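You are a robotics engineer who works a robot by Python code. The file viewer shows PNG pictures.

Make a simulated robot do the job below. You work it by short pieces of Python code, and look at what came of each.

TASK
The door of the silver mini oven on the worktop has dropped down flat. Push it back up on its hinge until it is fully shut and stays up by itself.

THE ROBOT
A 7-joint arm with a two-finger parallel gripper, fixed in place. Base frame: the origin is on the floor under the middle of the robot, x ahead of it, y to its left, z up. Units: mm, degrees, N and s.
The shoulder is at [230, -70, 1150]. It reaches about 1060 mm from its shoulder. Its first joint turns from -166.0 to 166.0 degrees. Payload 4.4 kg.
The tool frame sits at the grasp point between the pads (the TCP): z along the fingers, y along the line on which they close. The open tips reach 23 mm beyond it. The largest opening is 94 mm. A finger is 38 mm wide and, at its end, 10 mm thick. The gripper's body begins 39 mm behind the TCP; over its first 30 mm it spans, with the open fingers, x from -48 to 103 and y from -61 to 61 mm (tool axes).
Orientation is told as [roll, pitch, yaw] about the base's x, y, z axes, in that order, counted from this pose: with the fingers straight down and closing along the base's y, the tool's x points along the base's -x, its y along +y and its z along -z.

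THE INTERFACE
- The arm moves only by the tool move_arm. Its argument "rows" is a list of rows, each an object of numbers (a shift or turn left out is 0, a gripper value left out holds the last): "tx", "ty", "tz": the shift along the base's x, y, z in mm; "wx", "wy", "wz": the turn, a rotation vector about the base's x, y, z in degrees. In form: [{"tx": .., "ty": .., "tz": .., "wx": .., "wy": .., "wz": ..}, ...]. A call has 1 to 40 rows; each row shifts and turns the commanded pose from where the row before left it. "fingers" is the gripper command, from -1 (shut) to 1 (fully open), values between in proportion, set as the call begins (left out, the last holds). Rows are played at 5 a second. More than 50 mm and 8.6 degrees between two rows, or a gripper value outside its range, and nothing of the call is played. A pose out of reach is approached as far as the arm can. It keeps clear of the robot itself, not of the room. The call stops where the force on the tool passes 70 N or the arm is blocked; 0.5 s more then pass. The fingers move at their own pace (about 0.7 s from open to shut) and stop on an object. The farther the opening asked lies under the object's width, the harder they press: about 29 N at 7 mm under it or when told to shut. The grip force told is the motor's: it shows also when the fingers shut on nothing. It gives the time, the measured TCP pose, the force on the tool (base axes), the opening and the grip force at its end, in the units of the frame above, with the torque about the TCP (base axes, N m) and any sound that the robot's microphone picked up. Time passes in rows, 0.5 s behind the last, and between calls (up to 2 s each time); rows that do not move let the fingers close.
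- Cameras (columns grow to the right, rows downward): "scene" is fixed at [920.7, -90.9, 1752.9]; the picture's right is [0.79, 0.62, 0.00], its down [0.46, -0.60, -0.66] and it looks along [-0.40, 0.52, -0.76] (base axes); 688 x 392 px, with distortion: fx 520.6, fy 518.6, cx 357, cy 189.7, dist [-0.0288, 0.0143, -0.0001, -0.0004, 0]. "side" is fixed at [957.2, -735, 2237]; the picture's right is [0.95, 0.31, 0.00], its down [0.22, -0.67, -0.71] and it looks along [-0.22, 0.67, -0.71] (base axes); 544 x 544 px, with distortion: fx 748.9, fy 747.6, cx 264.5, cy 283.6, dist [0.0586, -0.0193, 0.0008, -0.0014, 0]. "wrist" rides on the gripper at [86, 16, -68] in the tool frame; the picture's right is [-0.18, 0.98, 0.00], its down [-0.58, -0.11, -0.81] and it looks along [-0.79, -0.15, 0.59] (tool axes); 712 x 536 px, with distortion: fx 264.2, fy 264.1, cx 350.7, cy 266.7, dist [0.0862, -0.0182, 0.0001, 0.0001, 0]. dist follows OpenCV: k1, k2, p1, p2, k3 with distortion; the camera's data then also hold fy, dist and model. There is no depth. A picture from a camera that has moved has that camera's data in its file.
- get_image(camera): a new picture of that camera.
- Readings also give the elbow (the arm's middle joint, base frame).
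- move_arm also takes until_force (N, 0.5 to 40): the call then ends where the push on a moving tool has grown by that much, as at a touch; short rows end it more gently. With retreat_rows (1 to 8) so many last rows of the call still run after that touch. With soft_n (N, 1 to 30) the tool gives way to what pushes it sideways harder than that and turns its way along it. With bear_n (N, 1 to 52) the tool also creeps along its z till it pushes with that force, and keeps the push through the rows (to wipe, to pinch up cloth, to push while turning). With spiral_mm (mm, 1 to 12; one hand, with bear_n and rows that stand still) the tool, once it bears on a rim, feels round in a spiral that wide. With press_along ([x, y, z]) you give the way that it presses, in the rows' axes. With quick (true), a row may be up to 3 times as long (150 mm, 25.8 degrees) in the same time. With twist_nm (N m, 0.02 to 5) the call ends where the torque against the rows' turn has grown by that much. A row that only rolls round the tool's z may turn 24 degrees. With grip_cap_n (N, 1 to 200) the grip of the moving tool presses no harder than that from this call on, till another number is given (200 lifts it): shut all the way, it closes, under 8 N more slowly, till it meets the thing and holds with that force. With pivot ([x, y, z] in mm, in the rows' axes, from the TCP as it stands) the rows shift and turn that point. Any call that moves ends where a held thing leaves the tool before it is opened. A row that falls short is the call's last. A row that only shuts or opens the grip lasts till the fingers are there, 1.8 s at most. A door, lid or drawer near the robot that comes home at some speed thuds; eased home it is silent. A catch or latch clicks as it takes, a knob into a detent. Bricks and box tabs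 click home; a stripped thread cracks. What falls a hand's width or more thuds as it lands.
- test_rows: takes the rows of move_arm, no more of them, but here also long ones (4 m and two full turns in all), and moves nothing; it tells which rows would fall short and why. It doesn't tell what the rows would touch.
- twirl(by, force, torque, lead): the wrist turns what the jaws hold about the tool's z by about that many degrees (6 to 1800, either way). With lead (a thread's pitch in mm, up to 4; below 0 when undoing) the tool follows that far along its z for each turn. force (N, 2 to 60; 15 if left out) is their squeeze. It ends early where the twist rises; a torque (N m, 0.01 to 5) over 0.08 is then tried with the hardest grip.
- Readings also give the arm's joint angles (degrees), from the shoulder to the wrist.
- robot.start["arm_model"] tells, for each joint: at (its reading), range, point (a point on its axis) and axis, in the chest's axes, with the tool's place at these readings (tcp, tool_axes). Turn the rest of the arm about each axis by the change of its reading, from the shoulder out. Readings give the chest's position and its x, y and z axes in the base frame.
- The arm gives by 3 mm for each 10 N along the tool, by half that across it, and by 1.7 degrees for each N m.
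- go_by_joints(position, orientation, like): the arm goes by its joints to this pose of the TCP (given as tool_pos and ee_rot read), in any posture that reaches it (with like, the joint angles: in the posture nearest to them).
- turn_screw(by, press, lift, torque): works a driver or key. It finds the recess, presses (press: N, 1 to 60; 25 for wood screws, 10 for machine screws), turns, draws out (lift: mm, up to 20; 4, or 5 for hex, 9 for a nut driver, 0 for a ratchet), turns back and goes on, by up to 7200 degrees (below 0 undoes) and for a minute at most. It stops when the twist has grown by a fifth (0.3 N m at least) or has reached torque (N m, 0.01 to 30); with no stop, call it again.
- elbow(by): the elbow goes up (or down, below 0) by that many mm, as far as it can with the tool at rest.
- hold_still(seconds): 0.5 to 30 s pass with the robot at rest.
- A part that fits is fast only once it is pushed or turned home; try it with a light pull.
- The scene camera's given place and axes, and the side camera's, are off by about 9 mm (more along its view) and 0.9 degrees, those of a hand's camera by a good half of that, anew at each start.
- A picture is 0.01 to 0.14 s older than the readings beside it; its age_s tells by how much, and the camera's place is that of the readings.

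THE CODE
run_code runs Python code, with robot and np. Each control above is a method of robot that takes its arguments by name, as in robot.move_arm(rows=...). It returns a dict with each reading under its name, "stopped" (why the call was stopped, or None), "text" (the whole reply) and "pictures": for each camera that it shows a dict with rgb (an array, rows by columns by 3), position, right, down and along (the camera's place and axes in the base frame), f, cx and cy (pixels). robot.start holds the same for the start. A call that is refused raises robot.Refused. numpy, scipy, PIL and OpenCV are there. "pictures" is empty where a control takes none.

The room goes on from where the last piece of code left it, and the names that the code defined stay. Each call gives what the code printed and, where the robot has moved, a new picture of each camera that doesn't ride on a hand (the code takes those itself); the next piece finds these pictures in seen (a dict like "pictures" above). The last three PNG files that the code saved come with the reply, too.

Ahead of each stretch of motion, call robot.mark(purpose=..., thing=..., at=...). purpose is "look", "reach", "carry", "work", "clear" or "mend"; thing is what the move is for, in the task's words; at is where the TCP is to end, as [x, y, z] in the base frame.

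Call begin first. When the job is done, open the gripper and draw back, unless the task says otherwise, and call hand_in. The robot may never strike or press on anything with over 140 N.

Request:
begin()

```text
The code runs in /workdir/runs/start0.
t: 0.0
tool_pos: [384.7, 235.7, 1328.6]
ee_rot: [0.0, 0.1, 0.1]
force: [-0.3, 0.4, 0.1]
torque: [-0.01, 0.0, -0.03]
opening: 93.7
gripper_force: 0.1
joint angles: [-60.9, -12.4, 2.1, 123.3, 0.5, 69.2, 62.7]
elbow: [198.0, -119.8, 1614.7]
chest position: [230.7, 0.3, 1149.0]
chest axes: [[1.0, 0.0, -0.0009], [0.0, 1.0, 0.0], [0.0009, 0.0, 1.0]]
at 0 s; pictures: scene, side
```

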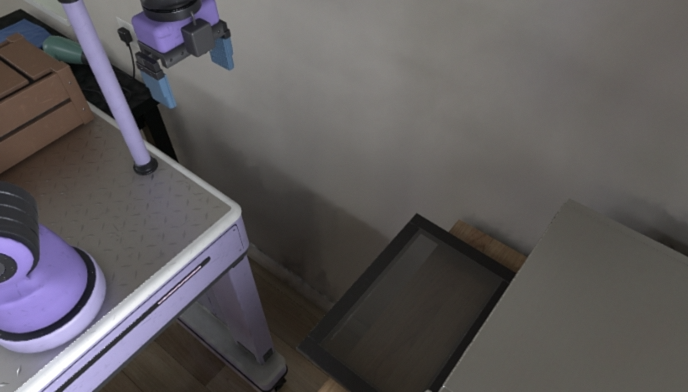

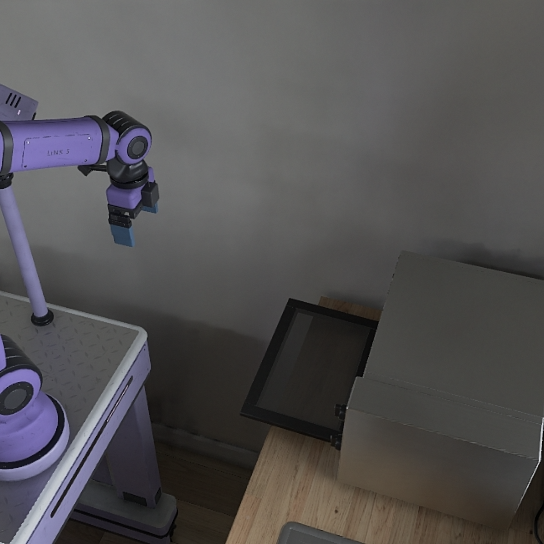

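```python
from PIL import Image
import cv2
print({k:v for k,v in robot.start.items() if k not in('pictures','text')})
P={}
for c in ['scene','side','wrist']:
    r=robot.get_image(camera=c)
    p=r['pictures'][c]; P[c]=p
    print(c,{k:v for k,v in p.items() if k!='rgb'})
    im=Image.fromarray(p['rgb']); im=im.resize((im.width*2,im.height*2),Image.LANCZOS); im.save(c+'.png')
```

```text
{'stopped': None, 't': 0.0, 'tool_pos': [384.7, 235.7, 1328.6], 'ee_rot': [0.0, 0.1, 0.1], 'force': [-0.3, 0.4, 0.1], 'torque': [-0.01, 0.0, -0.03], 'opening': 93.7, 'gripper_force': 0.1, 'joint angles': [-60.9, -12.4, 2.1, 123.3, 0.5, 69.2, 62.7], 'elbow': [198.0, -119.8, 1614.7], 'chest position': [230.7, 0.3, 1149.0], 'chest axes': [[1.0, 0.0, -0.0009], [0.0, 1.0, 0.0], [0.0009, 0.0, 1.0]], 'arm_model': {'at': [-60.86, -12.45, 2.1, 123.29, 0.49, 69.15, 62.74], 'range': [[-164.0, 164.0], [-84.0, 118.0], [-147.0, 147.0], [2.0, 147.0], [-164.0, 164.0], [-115.0, 115.0], [-172.0, 172.0]], 'point': [[-0.9, -70.0, -159.5], [-1.0, -70.0, 0.5], [-15.8, -96.3, 137.1], [-31.8, -121.3, 464.9], [31.4, 2.0, 457.0], [151.8, 235.6, 357.0], [151.9, 235.6, 287.0]], 'axis': [[0.0009, 0.0, -1.0], [-0.8734, 0.487, -0.0008], [-0.1058, -0.1882, 0.9764], [-0.8903, 0.4553, -0.0087], [0.4283, 0.8307, -0.3556], [-0.8889, 0.458, -0.0008], [0.0008, -0.0001, -1.0]], 'slides': [False, False, False, False, False, False, False], 'tcp': [152.0, 235.6, 180.0], 'tool_axes': [[-1.0, 0.0001, -0.0008], [0.0001, 1.0, -0.0001], [0.0008, -0.0001, -1.0]]}}
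scene {'position': array([ 920.7,  -90.9, 1752.9]), 'right': array([0.7884, 0.6152, 0.    ]), 'down': array([ 0.4648, -0.5956, -0.6552]), 'along': array([-0.4031,  0.5165, -0.7555]), 'f': 520.6, 'cx': 357.0, 'cy': 189.7, 'fy': 518.6, 'dist': array([-0.0288,  0.0143, -0.0001, -0.0004,  0.    ]), 'model': 'radial', 'age_s': 0.034}
side {'position': array([ 957.2, -735. , 2237. ]), 'right': array([0.9492, 0.3146, 0.    ]), 'down': array([ 0.222 , -0.6697, -0.7087]), 'along': array([-0.223 ,  0.6727, -0.7055]), 'f': 748.9, 'cx': 264.5, 'cy': 283.6, 'fy': 747.6, 'dist': array([ 0.0586, -0.0193,  0.0008, -0.0014,  0.    ]), 'model': 'radial', 'age_s': 0.028}
wrist {'position': array([ 299.4,  251.4, 1397.9]), 'right': array([ 1.844e-01,  9.829e-01, -9.000e-04]), 'down': array([ 0.5827, -0.1086,  0.8054]), 'along': array([ 0.7915, -0.149 , -0.5928]), 'f': 264.2, 'cx': 350.7, 'cy': 266.7, 'fy': 264.1, 'dist': array([ 0.0862, -0.0182,  0.0001,  0.0001,  0.    ]), 'model': 'radial', 'age_s': 0.031}
at 0 s; pictures: scene.png, side.png, wrist.png
```

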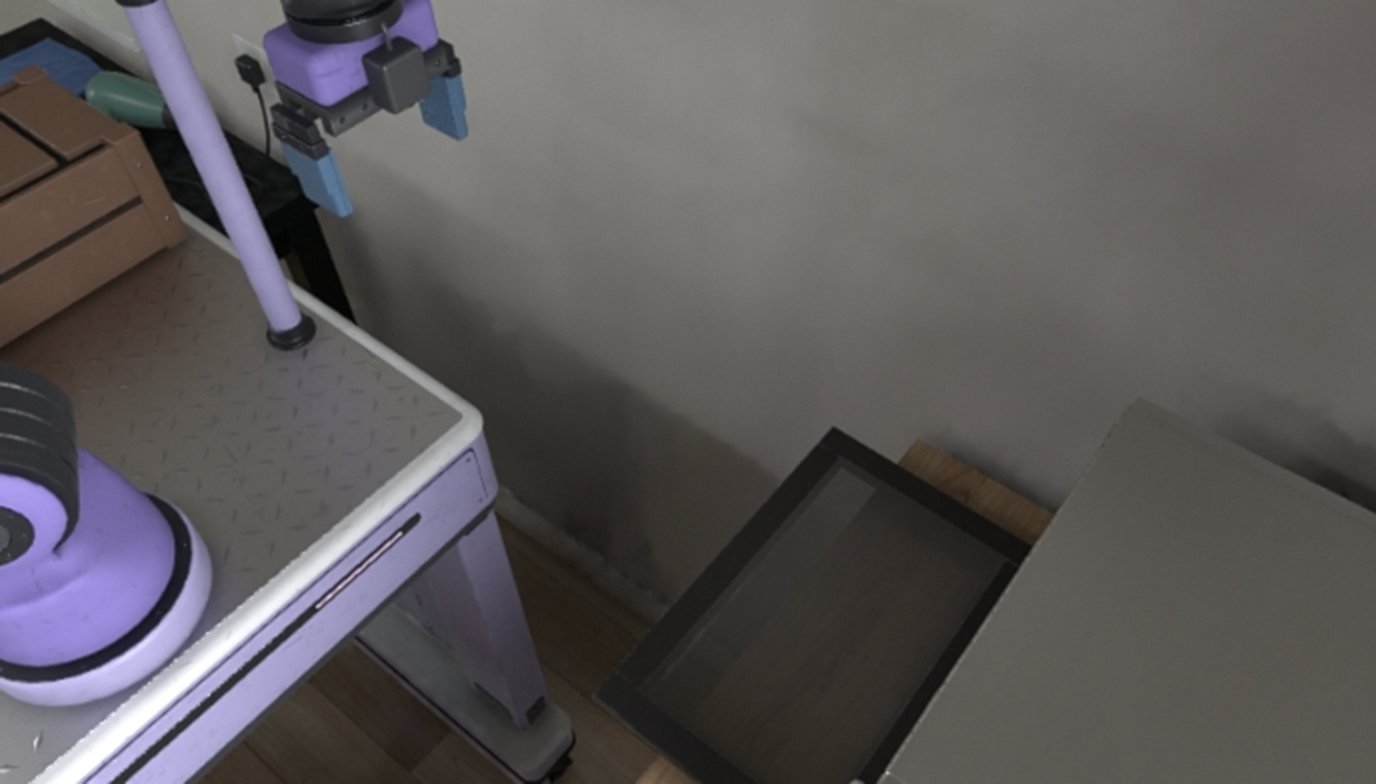

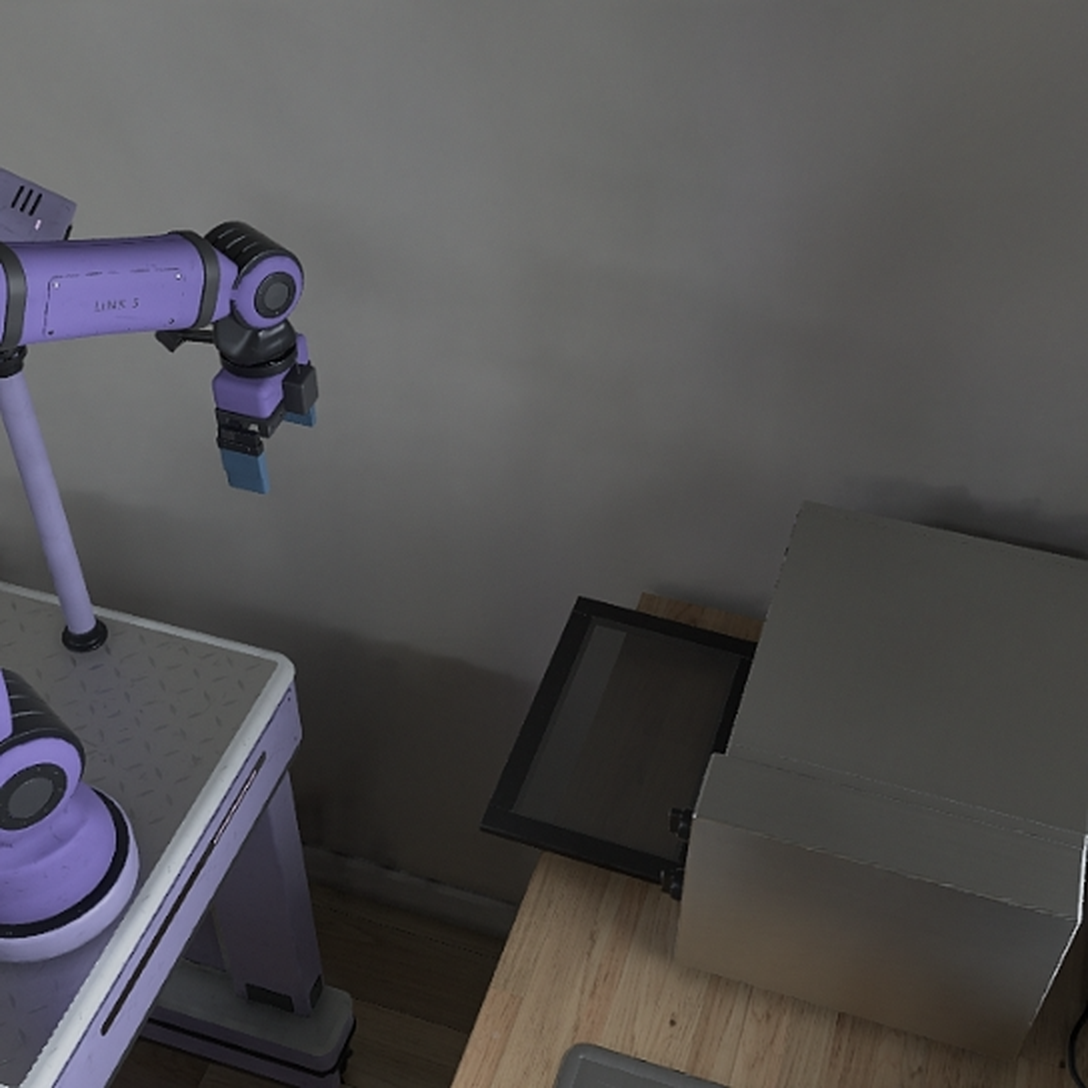

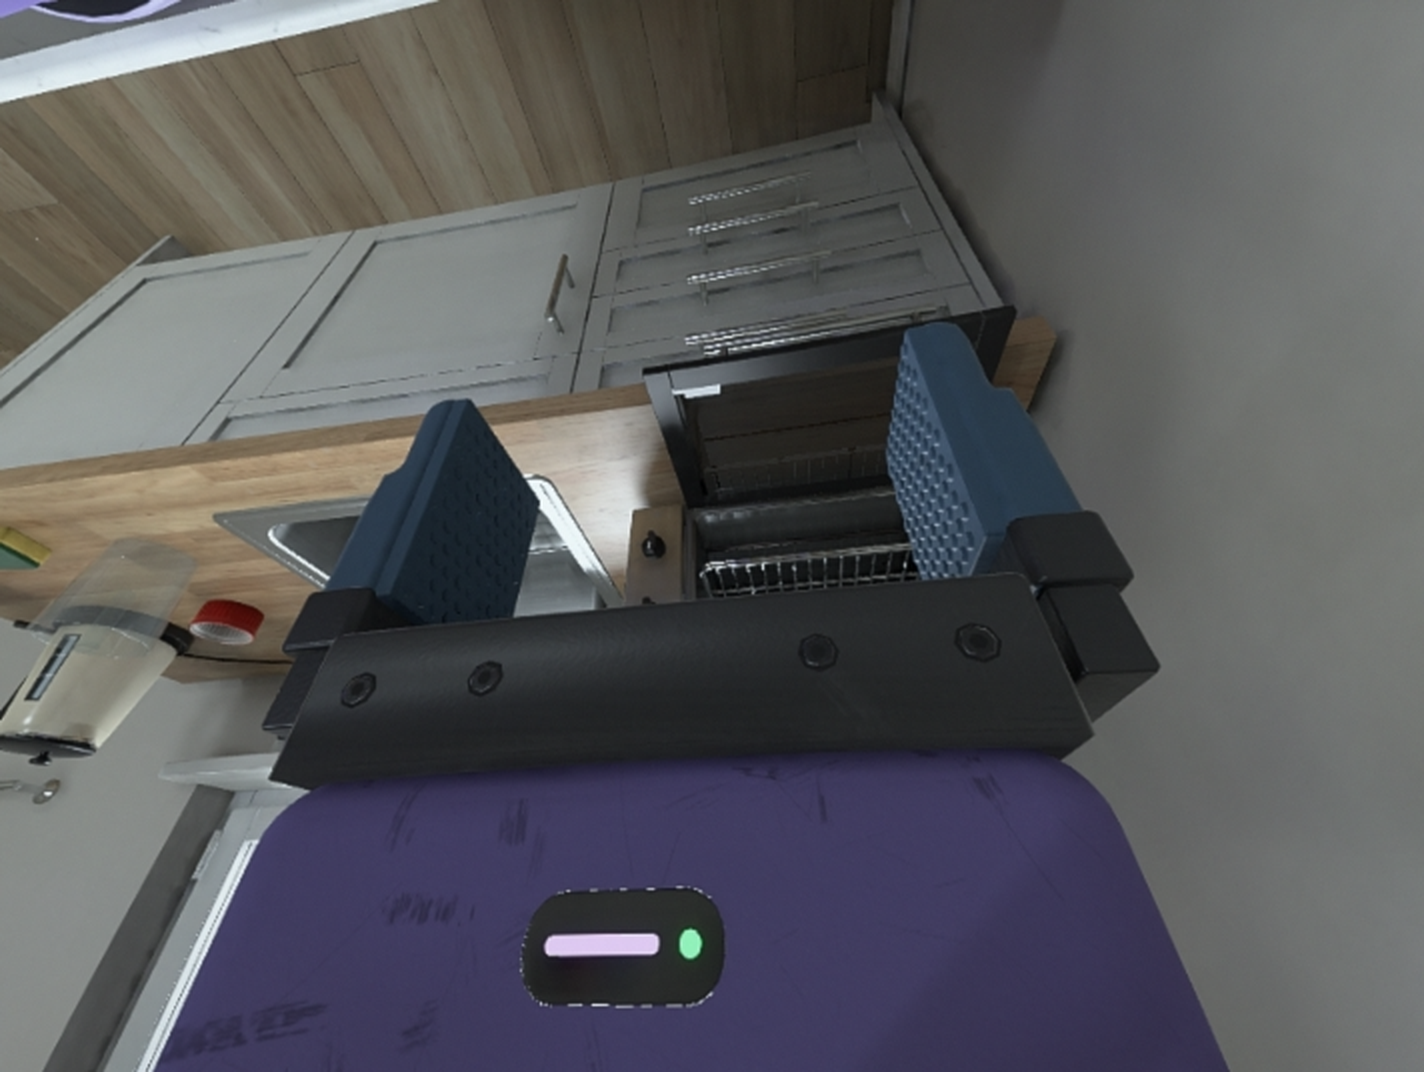

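```python
def crop(p,box,s,name,gamma=1.0,rot=False):
    a=p['rgb'] if isinstance(p,dict) else p
    a=(255*(a/255.)**gamma).astype(np.uint8)
    im=Image.fromarray(a).crop(box); im=im.resize((im.width*s,im.height*s),Image.BICUBIC)
    if rot: im=im.rotate(180)
    im.save(name)
def avg(c,n=6):
    ps=[robot.get_image(camera=c)['pictures'][c] for i in range(n)]
    p=dict(ps[0]); p['rgb']=np.mean([q['rgb'].astype(float) for q in ps],0); return p
A={c:avg(c,4) for c in ['scene','side','wrist']}
crop(A['scene'],(280,180,600,392),4,'a.png',0.6)
crop(A['side'],(220,230,440,500),4,'b.png',0.6)
crop(A['wrist'],(300,130,550,310),6,'c.png',0.6)
```

```text
at 0 s; pictures: a.png, b.png, c.png
```

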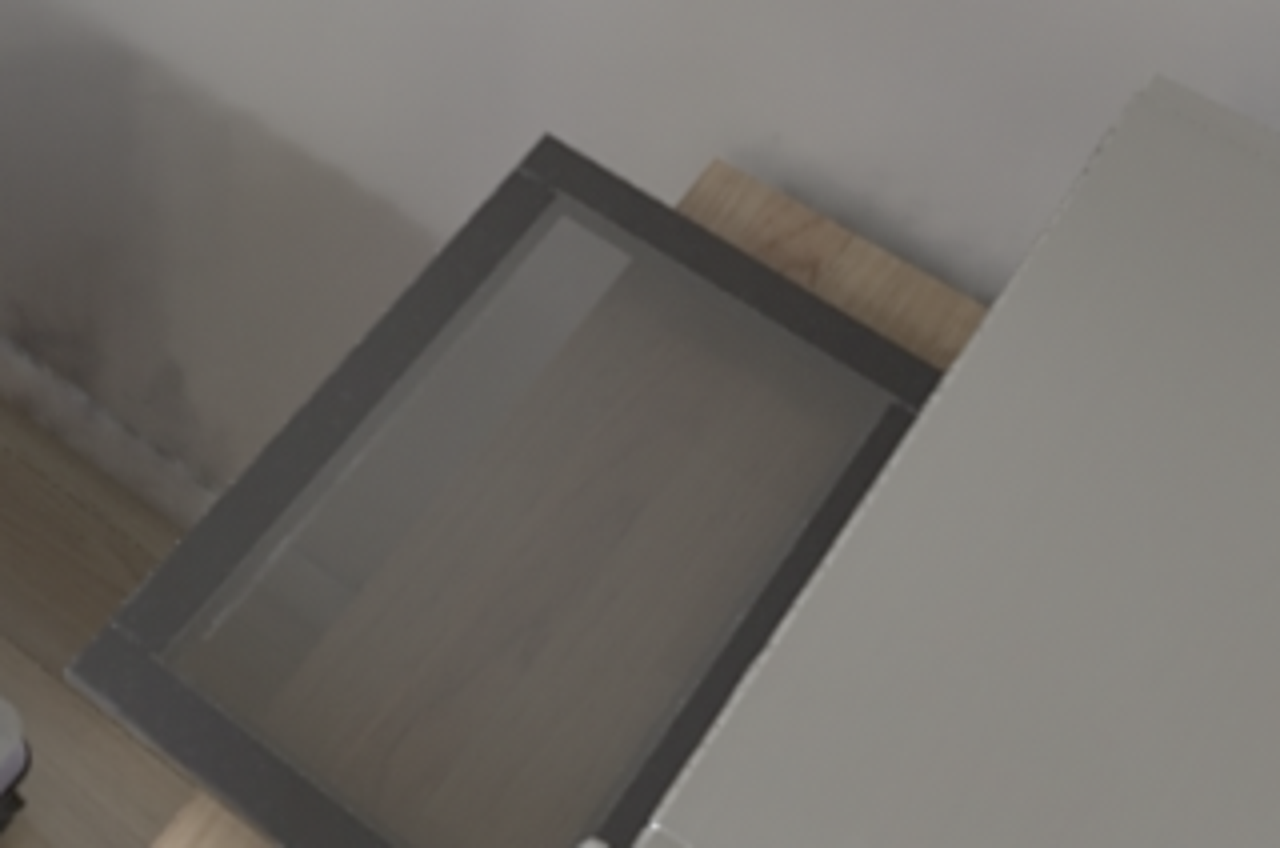

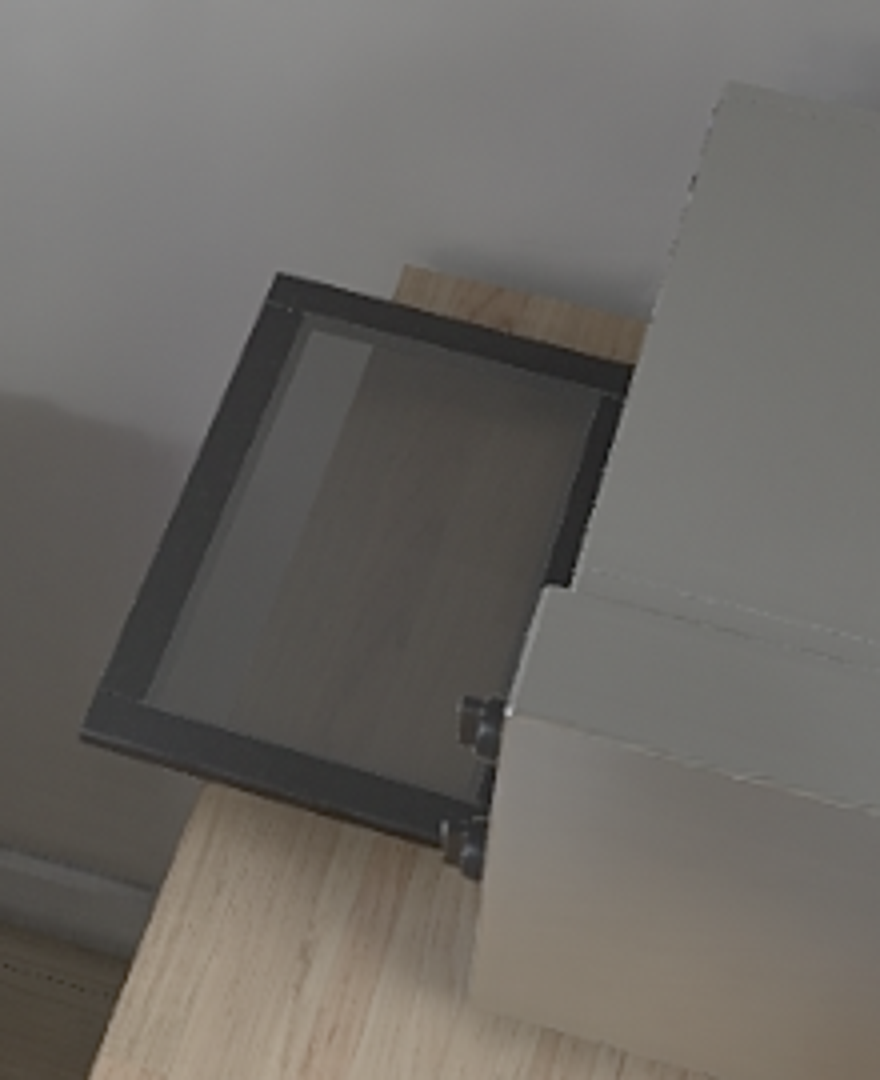

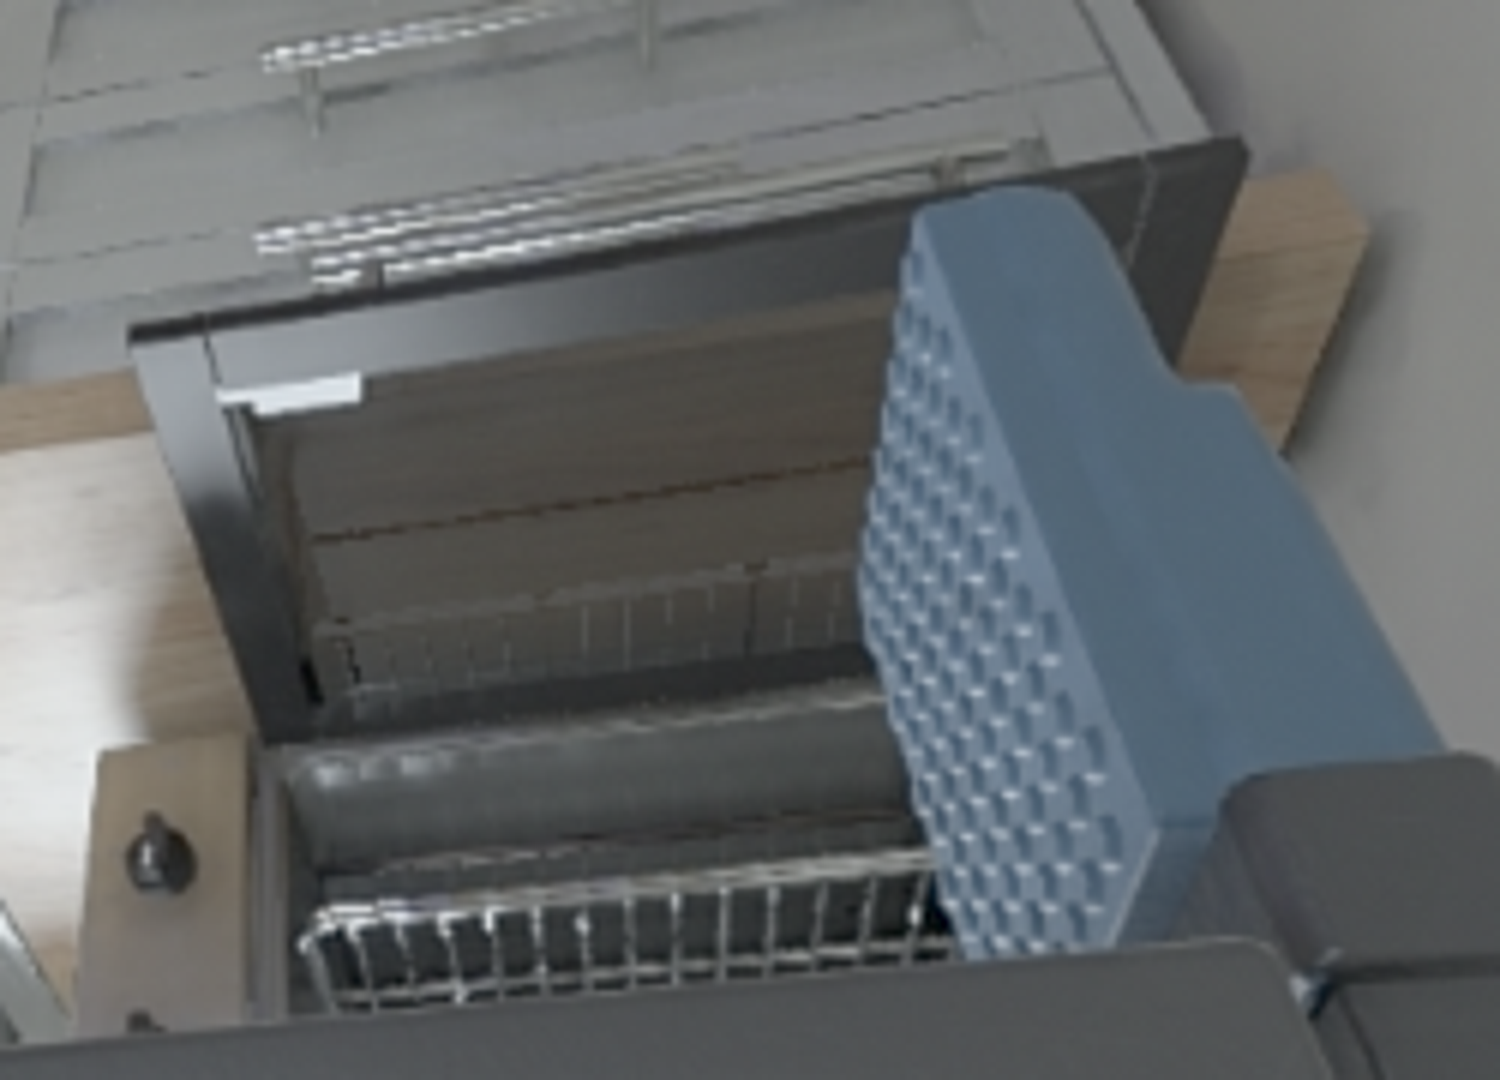

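```python
def KD(p): return np.array([[p['f'],0,p['cx']],[0,p['fy'],p['cy']],[0,0,1.]]),np.array(p['dist'],float)
def Rm(p):
    R=np.array([p['right'],p['down'],p['along']]); u,s,vt=np.linalg.svd(R); return u@vt
def ray(p,uv):
    K,D=KD(p); n=cv2.undistortPoints(np.array([[uv]],float),K,D)[0,0]
    d=Rm(p).T@np.array([n[0],n[1],1]); return np.array(p['position'],float),d/np.linalg.norm(d)
def proj(p,X):
    K,D=KD(p); X=np.atleast_2d(np.array(X,float)); Xc=(X-p['position'])@Rm(p).T
    return cv2.projectPoints(Xc,np.zeros(3),np.zeros(3),K,D)[0][:,0]
def tri(obs):
    M=np.zeros((3,3));b=np.zeros(3);rs=[]
    for p,uv in obs:
        o,d=ray(p,uv);Q=np.eye(3)-np.outer(d,d);M+=Q;b+=Q@o;rs.append((o,Q))
    X=np.linalg.solve(M,b); return X.round(1),[round(float(np.linalg.norm(Q@(X-o))),1) for o,Q in rs]
def onpl(p,uv,ax,v):
    o,d=ray(p,uv); return (o+d*(v-o[ax])/d[ax]).round(1)
sc=lambda x,y:(A['scene'],(280+x/4-.5,180+y/4-.5))
sd=lambda x,y:(A['side'],(220+x/4-.5,230+y/4-.5))
wr=lambda x,y:(A['wrist'],(300+x/6-.5,130+y/6-.5))
F={'doorL':[sc(548,131),sd(278,271),wr(1250,152)],
'doorR':[sc(68,668),sd(80,732),wr(131,343)],
'worktopL':[sc(716,158),sd(404,264),wr(1368,226)],
'ovenTopL':[sc(1158,73),sd(727,81)],
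'panelTopL':[sc(590,838),sd(545,587)],
'seamL':[sc(518,170),sd(266,300),wr(1153,172)],
'seamR':[sc(112,623),sd(99,690),wr(207,333)],
'innerL':[sc(558,192),sd(304,311)],
'innerR':[sc(160,657),sd(143,702),wr(220,390)],
'innerL2':[sc(895,402),sd(601,394)]}
for k,v in F.items():
    print(k,tri(v), tri(v[:2]))
```

```text
doorL (array([620.7, 476.6, 947.7]), [7.0, 6.0, 1.6]) (array([603.8, 519.8, 896. ]), [3.1, 3.1])
doorR (array([620.6, 128.4, 942.6]), [4.9, 6.9, 3.3]) (array([609.7, 141.7, 911.7]), [1.0, 1.0])
worktopL (array([683.8, 540.5, 911.2]), [7.2, 5.7, 2.0]) (array([666.4, 600.8, 841.9]), [2.0, 2.0])
ovenTopL (array([ 851.9,  612.9, 1043. ]), [0.9, 0.9]) (array([ 851.9,  612.9, 1043. ]), [0.9, 0.9])
panelTopL (array([ 847.9,  134.2, 1139.1]), [1.5, 1.5]) (array([ 847.9,  134.2, 1139.1]), [1.5, 1.5])
seamL (array([621.5, 450.2, 947.1]), [5.3, 5.0, 1.2]) (array([607.7, 483.9, 904.9]), [1.6, 1.6])
seamR (array([621.4, 154.9, 943.4]), [4.1, 6.0, 2.8]) (array([611.8, 167.4, 916. ]), [0.5, 0.5])
innerL (array([630.3, 488.4, 898.9]), [2.3, 2.3]) (array([630.3, 488.4, 898.9]), [2.3, 2.3])
innerR (array([646. , 154.9, 943.1]), [5.1, 5.8, 2.1]) (array([636.4, 169.7, 912.4]), [0.0, 0.0])
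innerL2 (array([818.1, 506.2, 866.6]), [1.1, 1.1]) (array([818.1, 506.2, 866.6]), [1.1, 1.1])
at 0 s; pictures: none, as the robot has not moved
```

```python
from PIL import ImageDraw
def cropm(p,box,s,name,pts=(),gamma=0.7,lines=()):
    a=(255*(p['rgb']/255.)**gamma).astype(np.uint8)
    im=Image.fromarray(a).crop(box); im=im.resize((im.width*s,im.height*s),Image.BICUBIC)
    d=ImageDraw.Draw(im)
    f=lambda X:[((u+.5-box[0])*s,(v+.5-box[1])*s) for u,v in proj(p,X)]
    if len(pts):
        for x,y in f(pts): d.ellipse([x-3,y-3,x+3,y+3],outline='red')
    for L in lines:
        L=np.array(L,float); pp=np.concatenate([np.linspace(L[i],L[i+1],20) for i in range(len(L)-1)])
        d.line(f(pp),fill='yellow')
    im.save(name)
T0=np.array([384.7,235.7,1328.6])
tips=[T0+[a,b,-23] for a in(-19,19) for b in(-57,-47,47,57)]
cropm(A['scene'],(120,0,250,120),8,'a.png',tips)
cropm(A['side'],(70,140,180,260),8,'b.png',tips)
cropm(A['wrist'],(130,140,580,340),3,'c.png',tips)
```

```text
at 0 s; pictures: a.png, b.png, c.png
```

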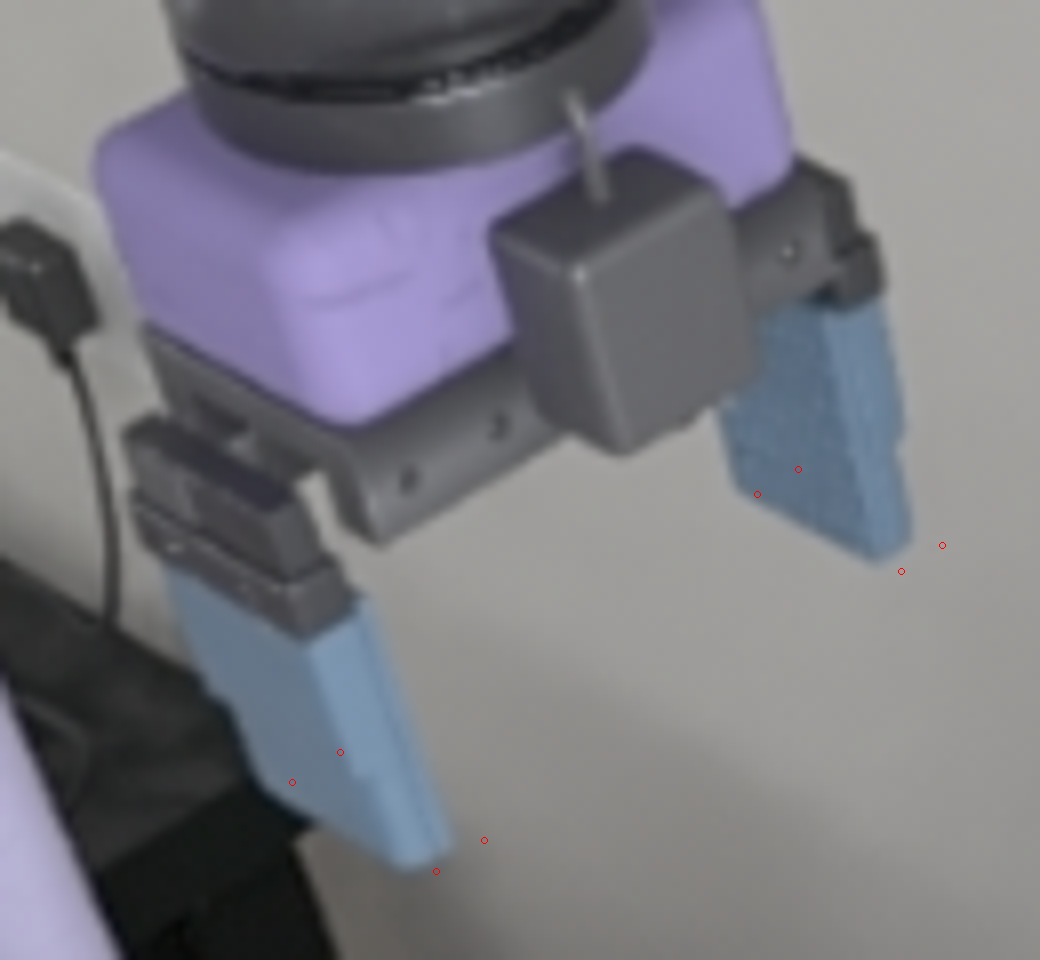

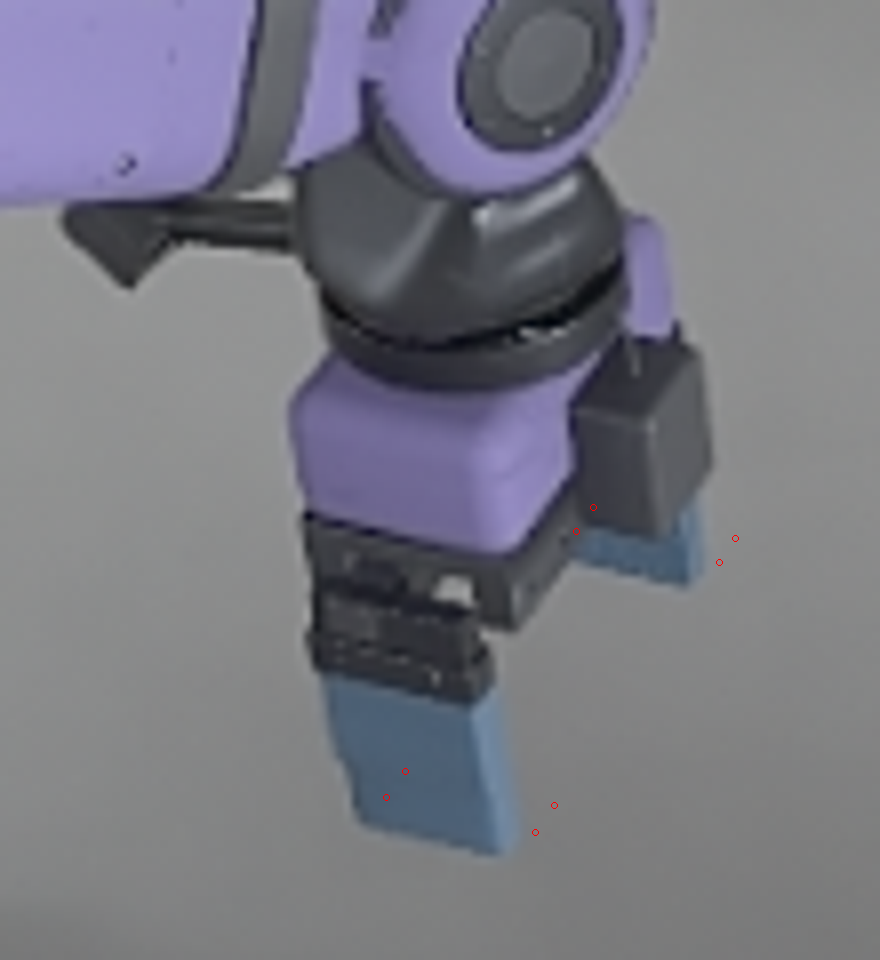

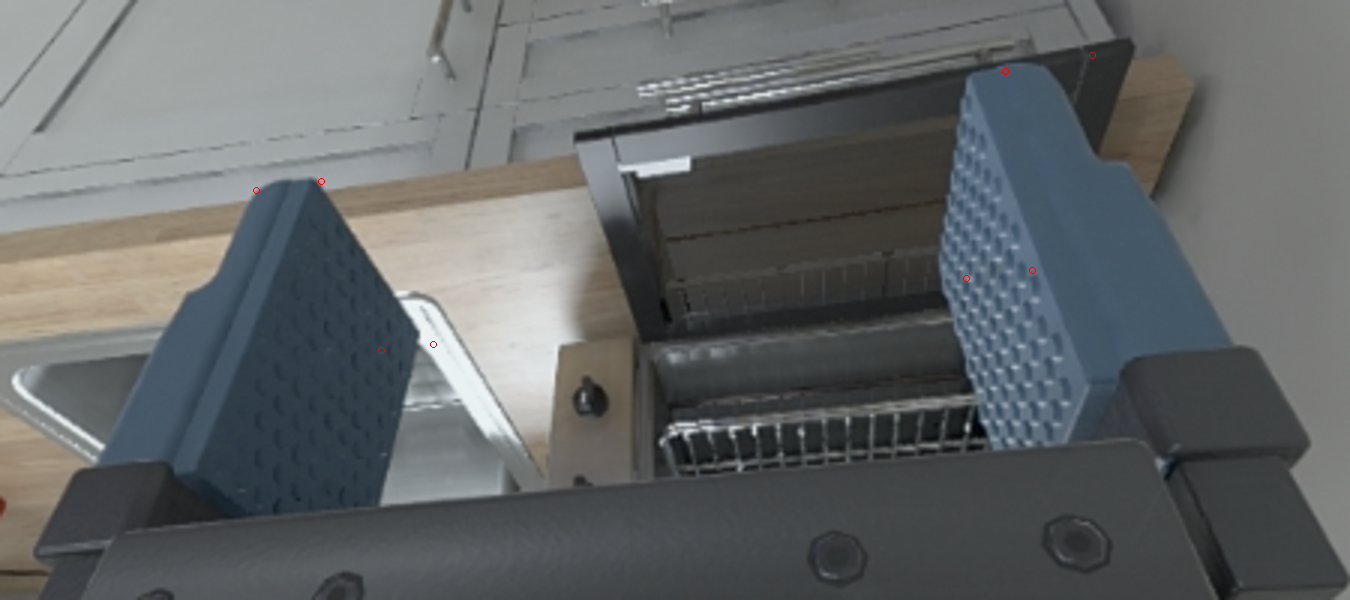

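```python
from scipy.optimize import least_squares
from scipy.spatial.transform import Rotation as Ro
sc2=lambda x,y:('scene',(120+x/8-.5,y/8-.5))
sd2=lambda x,y:('side',(70+x/8-.5,140+y/8-.5))
wr2=lambda x,y:('wrist',(130+x/3-.5,140+y/3-.5))
S=lambda x,y:('scene',sc(x,y)[1]); D_=lambda x,y:('side',sd(x,y)[1]); W=lambda x,y:('wrist',wr(x,y)[1])
known=[(T0+[19,-57,-23],sc2(402,875),.7),(T0+[19,-47,-23],sc2(455,850),.7),(T0+[-19,-57,-23],sc2(260,785),1),(T0+[19,47,-23],sc2(874,567),.7),(T0+[19,57,-23],sc2(914,542),.7),(T0+[-19,47,-23],sc2(735,488),.7),
(T0+[19,-57,-23],sd2(503,859),.7),(T0+[-19,-57,-23],sd2(357,824),.7),(T0+[19,47,-23],sd2(691,590),.7),
(T0+[-19,-47,-23],wr2(316,176),3),(T0+[19,-47,-23],wr2(421,338),3),(T0+[-19,47,-23],wr2(970,68),3),(T0+[19,47,-23],wr2(938,272),3)]
names=['x0','y0','psi','w','zd','L','zh','zt','yl','pw','pt','zb','fs','ft','wx','wy','wz','fb','yp']
init=[620,128,0,348,945,230,945,1170,360,90,15,925,26,26,684,540,911,20,0]
def model(v):
    g=dict(zip(names,v)); c,s=np.cos(np.radians(g['psi'])),np.sin(np.radians(g['psi']))
    Q=lambda a,b,z:np.array([g['x0']+c*a-s*b,g['y0']+s*a+c*b,z])
    zz=lambda a:g['zd']+(g['zh']-g['zd'])*a/g['L']
    return [ (Q(0,g['w'],g['zd']),[S(548,131),D_(278,271),W(1250,152)]),
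    (Q(0,0,g['zd']),[S(68,668),D_(80,732),W(131,343)]),
    (np.array([g['wx'],g['wy'],g['wz']]),[S(716,158),D_(404,264),W(1368,226)]),
    (Q(g['L'],g['yl'],g['zt']),[S(1158,73),D_(727,81)]),
    (Q(g['L']-g['pt'],g['yp'],g['zt']),[S(587,836),D_(545,585)]),
    (Q(g['L'],g['yp'],g['zt']),[D_(571,590)]),
    (Q(g['L']-g['pt'],-g['pw'],g['zt']),[D_(507,712)]),
    (Q(g['L']-g['pt'],-g['pw'],g['zb']),[D_(468,1003),W(100,752)]),
    (Q(g['L']-g['pt'],g['yp'],g['zb']),[W(248,735)]),
    (Q(g['L'],0,g['zh']),[W(265,745)]),
    (Q(0,g['w']-g['fs'],g['zd']),[S(518,170),D_(266,300),W(1153,172)]),
    (Q(0,g['fs'],g['zd']),[S(112,623),D_(99,690),W(207,333)]),
    (Q(g['ft'],g['w']-g['fs'],zz(g['ft'])),[S(558,192),D_(304,311)]),
    (Q(g['ft'],g['fs'],zz(g['ft'])),[S(160,657),D_(143,702),W(220,390)]),
    (Q(g['L']-g['fb'],g['w']-g['fs'],zz(g['L']-g['fb'])),[S(895,402),D_(601,394)]),
    (Q(g['L']-g['fb'],g['fs'],zz(g['L']-g['fb'])),[W(316,706)]),
    ]
def adj(p,e):
    q=dict(p); R=Rm(p)@Ro.from_rotvec(np.radians(e[3:])).as_matrix().T
    q['position']=np.array(p['position'])+e[:3]; q['right'],q['down'],q['along']=R; return q
def cams(x): return {c:adj(A[c],x[6*i:6*i+6]) for i,c in enumerate(['scene','side','wrist'])}
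def res(x):
    C=cams(x); r=list(x[:18]/np.array(([6]*3+[.55]*3)*2+[3.3]*3+[.33]*3))
    for X,(c,uv),s in known: r+=list((proj(C[c],X)[0]-uv)/s)
    for X,ob in model(x[18:]):
        for c,uv in ob: r+=list((proj(C[c],X)[0]-uv)/.6)
    return np.array(r)
sol=least_squares(res,np.r_[np.zeros(18),init],loss='soft_l1')
sig=np.sqrt(np.diag(np.linalg.inv(sol.jac.T@sol.jac)))
print(sol.cost,sol.x[:18].round(2).reshape(3,6))
for n,v,s in zip(names,sol.x[18:],sig[18:]): print(n,round(v,1),round(s,1))
print(res(sol.x).round(1))
C=cams(sol.x)
```

```text
15.370089582329966 [[-0.37  6.01  0.43 -0.46 -0.03 -0.25]
 [-0.63  5.95  1.57  0.13 -0.17 -0.11]
 [-1.63  2.66  4.27  0.23  0.13  0.1 ]]
x0 623.2 1.7
y0 132.7 1.8
psi -0.1 0.2
w 351.7 2.2
zd 944.7 2.8
L 242.4 1.5
zh 933.2 3.6
zt 1167.4 3.6
yl 354.3 3.8
pw 80.9 1.5
pt 12.6 1.1
zb 928.3 3.9
fs 26.9 0.8
ft 24.5 0.8
wx 687.1 2.1
wy 548.6 3.5
wz 907.9 3.8
fb 36.5 1.5
yp -7.5 1.5
[-0.1  1.   0.1 -0.8 -0.1 -0.4 -0.1  1.   0.3  0.2 -0.3 -0.2 -0.5  0.8
  1.3  0.7  0.4  0.3  0.9 -0.1  0.  -1.3  0.3 -0.  -0.1  0.2  0.1 -0.2
 -1.1  0.5  0.3  0.2 -0.3  0.2 -0.3 -0.2 -0.2  0.   0.4 -0.1 -0.1  0.3
  0.2 -0.1  0.3  0.7  0.1 -0.   0.4  0.3  0.2  0.9  0.4 -1.3 -0.6  0.4
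 -0.1 -0.1 -0.   0.4  0.2  0.1 -1.3 -0.3 -0.  -0.3  0.3  0.4  0.2 -0.2
  0.7  0.6 -0.3 -0.2 -0.1 -0.4 -0.8 -0.   0.4 -0.4  1.5  3.3  0.  -1.1
 -0.4  0.7 -0.  -0.3  0.1 -0.7 -0.4 -0.5 -0.4 -0.1  0.9  0.6  0.2  0.6
 -1.  -0.  -0.4  0.1  0.5 -0.3 -0.1  0.   0.5  0.2 -0.9 -1. ]
at 0 s; pictures: none, as the robot has not moved
```

```python
cw=C['wrist']
for nm,a,b in [('handle ends',(315,272),(1040,148)),('posts',(375,275),(945,172)),('drawer handle',(255,240),(740,160))]:
    for x in (625,640,655,670):
        pa,pb=onpl(cw,W(*a)[1],0,x),onpl(cw,W(*b)[1],0,x); print(nm,pa,pb,(pa[1]+pb[1])/2)
print('cart corner',tri([(C['scene'],(240,208)),(C['side'],(146,330))]))
print('post base',tri([(C['scene'],(145,165)),(C['side'],(42,317))]))
for z in (950,970,990): print(z,onpl(C['scene'],(240,212),2,z),onpl(C['scene'],(35,391),2,z),onpl(C['side'],(147,335),2,z),onpl(C['side'],(25,543),2,z),onpl(cw,(0,51),2,z),onpl(cw,(215,0),2,z))
crop(A['wrist'],(330,135,490,200),9,'c.png',0.8)
```

```text
handle ends [625.  197.3 918.4] [625.  431.6 921.2] 314.45000000000005
handle ends [640.  194.7 896.3] [640.  439.7 899.1] 317.2
handle ends [655.  192.1 874.1] [655.  447.8 877.1] 319.95
handle ends [670.  189.5 851.9] [670. 456. 855.] 322.75
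posts [625.  218.1 925.8] [625.  402.6 924.5] 310.35
posts [640.  216.4 903.9] [640.  409.4 902.6] 312.9
posts [655.  214.8 882.1] [655.  416.2 880.7] 315.5
posts [670.  213.1 860.2] [670.  423.  858.8] 318.05
drawer handle [625.  175.6 893.9] [625.  343.3 897.4] 259.45
drawer handle [640.  172.  870.6] [640.  347.4 874.3] 259.7
drawer handle [655.  168.4 847.3] [655.  351.5 851.1] 259.95
drawer handle [670.  164.8 824. ] [670.  355.6 828. ] 260.20000000000005
cart corner (array([342.9, 277.8, 948.4]), [1.2, 1.2])
post base (array([103.1, 233.5, 956.1]), [0.8, 0.8])
950 [350.1 270.9 950. ] [ 354.1 -169.8  950. ] [353.2 262.3 950. ] [ 355.  -257.3  950. ] [ 348.9 -218.8  950. ] [348.8  83.  950. ]
970 [364.3 262.1 970. ] [ 368.2 -167.7  970. ] [362.6 246.9 970. ] [ 364.4 -264.6  970. ] [ 346.6 -197.9  970. ] [346.5  90.6 970. ]
990 [378.5 253.2 990. ] [ 382.3 -165.6  990. ] [372.  231.5 990. ] [ 373.7 -271.9  990. ] [ 344.4 -177.   990. ] [344.3  98.1 990. ]
at 0 s; pictures: c.png
```

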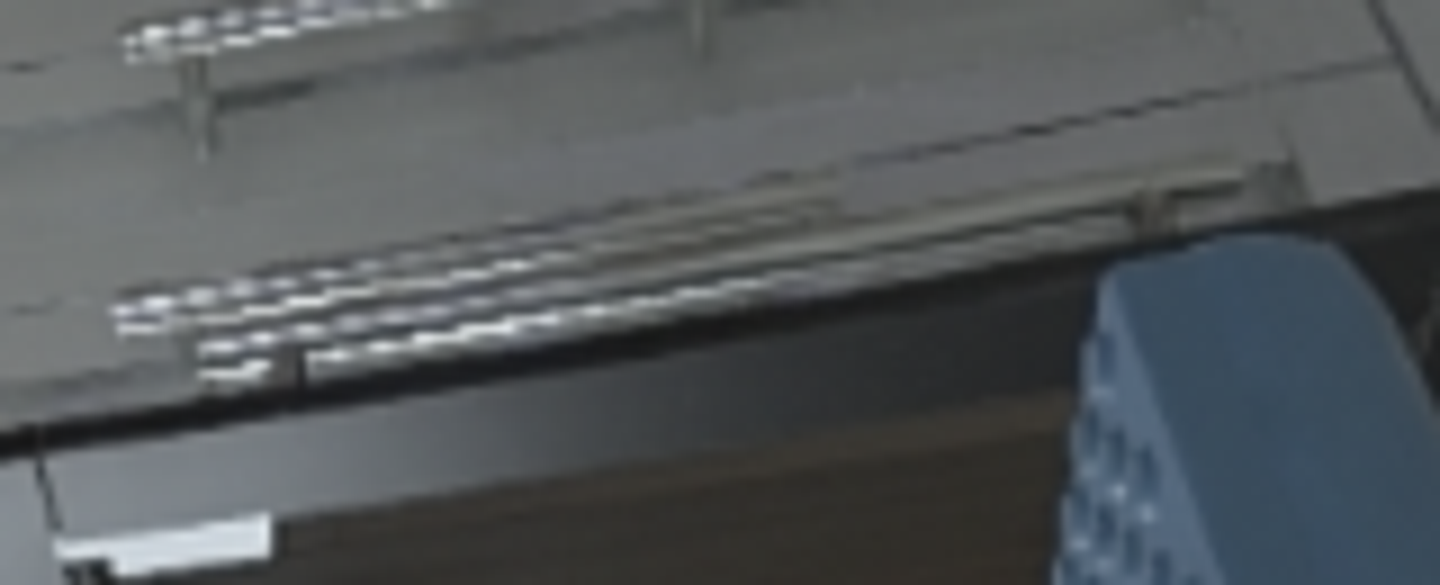

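```python
am=robot.start['arm_model']; chest=np.array(robot.start['chest position']); CA=np.array(robot.start['chest axes']).T
def fk(q):
    R=np.eye(3);t=np.zeros(3);pts=[]
    for i in range(7):
        p=np.array(am['point'][i]);a=np.array(am['axis'][i]);a=a/np.linalg.norm(a)
        pts.append(chest+CA@(R@p+t))
        Ri=Ro.from_rotvec(a*np.radians(q[i]-am['at'][i])).as_matrix()
        t=t+R@(p-Ri@p);R=R@Ri
    return chest+CA@(R@np.array(am['tcp'])+t),CA@R@np.array(am['tool_axes']).T,np.array(pts)
R0=np.diag([-1.,1,-1])
Rt=lambda a:Ro.from_euler('y',-(90-a),degrees=True).as_matrix()@R0   # a: tilt below the horizontal
def ik(p,R,q0):
    def f(q):
        P_,R_,_=fk(q); return np.r_[P_-p,300*Ro.from_matrix(R_@R.T).as_rotvec(),.02*(q-q0)]
    return least_squares(f,q0).x
def bez(Ps,s):
    Ps=[np.array(p,float) for p in Ps]
    while len(Ps)>1: Ps=[(1-s)*Ps[i]+s*Ps[i+1] for i in range(len(Ps)-1)]
    return Ps[0]
def torows(path,start):
    rows=[];p0,a0=start
    for p,a in path:
        d=np.array(p)-p0; rows.append(dict(tx=float(d[0]),ty=float(d[1]),tz=float(d[2]),wy=float(a-a0)));p0,a0=np.array(p),a
    return rows
N=20;path=[]
for i in range(1,N+1):
    s=i/N; s=.5*s+.5*(3*s*s-2*s**3)
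    path.append((bez([T0,[540,330,1260],[575,350,1080],[580,350,875]],s),90-75*min(1,s*1.05)))
q=np.array(am['at'])
for p,a in path:
    q=ik(p,Rt(a),q);_,_,pts=fk(q);print(p.round(),round(a),q.round(),pts[3].round(),pts[5].round())
rows=torows(path,(T0,90.1))
print(robot.test_rows(rows=rows)['text'])
```

```text
[ 398.  244. 1322.] 88 [-60. -11.   2. 123.  -2.  67.  63.] [ 205. -110. 1615.] [ 391.  244. 1499.]
[ 413.  253. 1314.] 85 [-60.  -9.   2. 123.  -5.  64.  64.] [ 212.  -97. 1617.] [ 397.  253. 1490.]
[ 430.  263. 1303.] 82 [-60.  -7.   3. 122.  -8.  61.  66.] [ 220.  -83. 1617.] [ 404.  263. 1478.]
[ 447.  274. 1290.] 78 [-59.  -5.   3. 122. -12.  57.  68.] [ 229.  -67. 1618.] [ 411.  274. 1463.]
[ 465.  284. 1274.] 74 [-59.  -2.   3. 123. -18.  53.  72.] [ 239.  -49. 1617.] [ 416.  284. 1444.]
[ 482.  295. 1255.] 70 [-59.   0.   3. 123. -24.  49.  77.] [ 250.  -30. 1616.] [ 421.  295. 1421.]
[ 499.  305. 1233.] 65 [-60.   3.   3. 124. -32.  45.  84.] [ 262.   -9. 1613.] [ 424.  304. 1394.]
[ 514.  313. 1209.] 60 [-61.   7.   2. 125. -42.  42.  93.] [ 274.   14. 1608.] [ 426.  313. 1362.]
[ 527.  321. 1182.] 56 [-63.  10.  -0. 127. -53.  39. 105.] [ 286.   42. 1601.] [ 427.  321. 1328.]
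[ 539.  328. 1153.] 51 [-66.  14.  -2. 128. -66.  38. 117.] [ 296.   73. 1591.] [ 426.  328. 1290.]
[ 549.  334. 1123.] 46 [-68.  19.  -5. 129. -78.  38. 131.] [ 305.  108. 1576.] [ 425.  334. 1249.]
[ 557.  339. 1091.] 41 [-70.  24.  -6. 129. -89.  41. 144.] [ 314.  144. 1558.] [ 423.  339. 1207.]
[ 563.  342. 1059.] 36 [-71.  30.  -6. 129. -98.  45. 154.] [ 323.  181. 1534.] [ 420.  342. 1163.]
[ 569.  345. 1027.] 32 [ -71.   35.   -7.  129. -104.   50.  163.] [ 331.  217. 1506.] [ 418.  345. 1120.]
[572. 347. 996.] 27 [ -72.   41.   -7.  128. -108.   54.  170.] [ 337.  251. 1474.] [ 415.  347. 1077.]
[575. 348. 966.] 23 [ -73.   47.   -8.  127. -110.   59.  175.] [ 341.  280. 1440.] [ 413.  348. 1036.]
[577. 349. 939.] 20 [ -74.   52.   -9.  125. -111.   63.  179.] [ 342.  306. 1406.] [411. 349. 998.]
[579. 350. 914.] 16 [ -75.   56.   -9.  124. -111.   67.  182.] [ 343.  326. 1373.] [409. 350. 964.]
[579. 350. 893.] 15 [ -75.   60.   -9.  122. -111.   68.  184.] [ 344.  338. 1349.] [409. 350. 938.]
[580. 350. 875.] 15 [ -75.   62.   -9.  121. -111.   68.  185.] [ 347.  345. 1332.] [409. 350. 921.]
every row is in reach
at 0 s; pictures: scene, side
```

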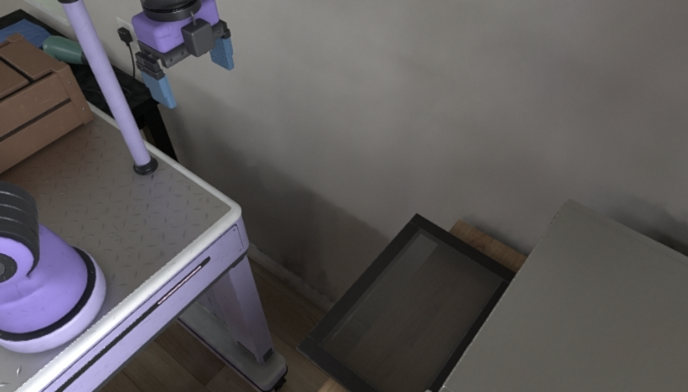

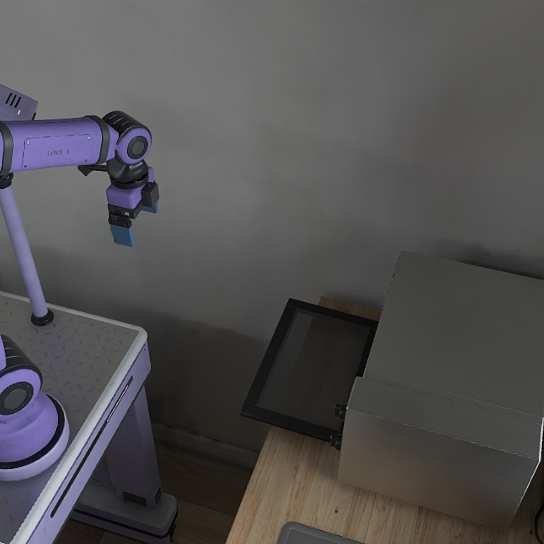

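```python
def RT(a,r): return Rt(a)@Ro.from_euler('z',r,degrees=True).as_matrix()
def torows(path,p0,R_):
    rows=[]
    for p,R in path:
        d=np.array(p)-p0; w=np.degrees(Ro.from_matrix(R@R_.T).as_rotvec())
        rows.append(dict(zip(['tx','ty','tz','wx','wy','wz'],map(float,np.r_[d,w]))));p0,R_=np.array(p),R
    return rows
Rof=lambda r:Ro.from_euler('xyz',r['ee_rot'],degrees=True).as_matrix()@R0
ROLL=-25
Rs=Rof(robot.start); wv=Ro.from_matrix(RT(15,ROLL)@Rs.T).as_rotvec()
N=20;path=[]
for i in range(1,N+1):
    s=i/N; s=.4*s+.6*(3*s*s-2*s**3)
    path.append((bez([T0,[540,335,1260],[577,358,1080],[580,358,872]],s),Ro.from_rotvec(wv*s).as_matrix()@Rs))
q=np.array(am['at'])
for p,R in path:
    q=ik(p,R,q);_,_,pts=fk(q);print(p.round(),q.round(),pts[3].round(),pts[5].round(),(p+R@[103,16,-80]).round(),max((p+R@[-19,b,23])[0] for b in(-10,10)).round())
rows=torows(path,T0,Rs)
print(robot.test_rows(rows=rows)['text'])
```

```text
[ 396.  243. 1323.] [-61. -11.   2. 123.  -1.  68.  62.] [ 205. -110. 1615.] [ 391.  244. 1500.] [ 290.  258. 1400.] 416.0
[ 410.  252. 1316.] [-60.  -9.   2. 122.  -4.  66.  63.] [ 213.  -96. 1617.] [ 397.  255. 1492.] [ 301.  267. 1388.] 431.0
[ 426.  262. 1306.] [-60.  -7.   2. 122.  -7.  63.  63.] [ 221.  -80. 1618.] [ 405.  267. 1481.] [ 314.  276. 1372.] 448.0
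[ 444.  274. 1293.] [-60.  -4.   3. 121. -12.  60.  65.] [ 232.  -63. 1618.] [ 412.  280. 1467.] [ 328.  286. 1352.] 467.0
[ 462.  285. 1277.] [-60.  -2.   3. 121. -17.  57.  67.] [ 243.  -43. 1617.] [ 418.  293. 1448.] [ 342.  297. 1328.] 487.0
[ 480.  297. 1258.] [-60.   1.   3. 121. -23.  53.  70.] [ 255.  -23. 1615.] [ 424.  306. 1425.] [ 356.  306. 1300.] 506.0
[ 497.  307. 1236.] [-61.   5.   2. 122. -30.  50.  75.] [ 267.    0. 1611.] [ 428.  319. 1398.] [ 370.  315. 1268.] 525.0
[ 513.  317. 1210.] [-62.   8.   1. 123. -38.  47.  81.] [ 279.   25. 1605.] [ 431.  330. 1367.] [ 384.  322. 1233.] 542.0
[ 527.  326. 1183.] [-64.  12.  -0. 124. -48.  44.  89.] [ 290.   53. 1597.] [ 432.  339. 1331.] [ 396.  329. 1194.] 557.0
[ 539.  334. 1153.] [-66.  16.  -2. 125. -58.  42.  99.] [ 300.   84. 1586.] [ 432.  347. 1293.] [ 408.  333. 1153.] 570.0
[ 550.  341. 1121.] [-69.  21.  -5. 126. -69.  41. 109.] [ 307.  119. 1571.] [ 431.  353. 1251.] [ 419.  336. 1110.] 580.0
[ 558.  346. 1088.] [-71.  26.  -7. 126. -80.  42. 120.] [ 313.  155. 1552.] [ 429.  358. 1208.] [ 429.  338. 1067.] 589.0
[ 565.  350. 1054.] [-72.  31.  -8. 126. -89.  44. 130.] [ 319.  192. 1528.] [ 426.  361. 1163.] [ 438.  339. 1023.] 596.0
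[ 570.  353. 1021.] [-73.  37.  -9. 126. -97.  47. 139.] [ 325.  227. 1499.] [ 423.  363. 1119.] [446. 339. 981.] 601.0
[574. 355. 989.] [ -74.   42.  -10.  126. -102.   51.  145.] [ 329.  259. 1468.] [ 420.  363. 1076.] [453. 338. 940.] 604.0
[576. 356. 959.] [ -75.   47.  -10.  125. -105.   55.  151.] [ 331.  287. 1435.] [ 417.  363. 1035.] [460. 336. 902.] 606.0
[578. 357. 931.] [ -76.   52.  -11.  123. -108.   58.  154.] [ 331.  311. 1402.] [414. 362. 998.] [465. 334. 868.] 607.0
[579. 358. 907.] [ -77.   57.  -11.  122. -109.   61.  157.] [ 331.  330. 1372.] [412. 360. 965.] [470. 332. 838.] 608.0
[580. 358. 887.] [ -78.   60.  -12.  121. -109.   64.  159.] [ 329.  344. 1346.] [410. 359. 938.] [474. 330. 814.] 608.0
[580. 358. 872.] [ -78.   63.  -12.  119. -109.   66.  160.] [ 328.  353. 1325.] [409. 358. 918.] [477. 329. 796.] 608.0
every row is in reach
at 0 s; pictures: scene, side
```

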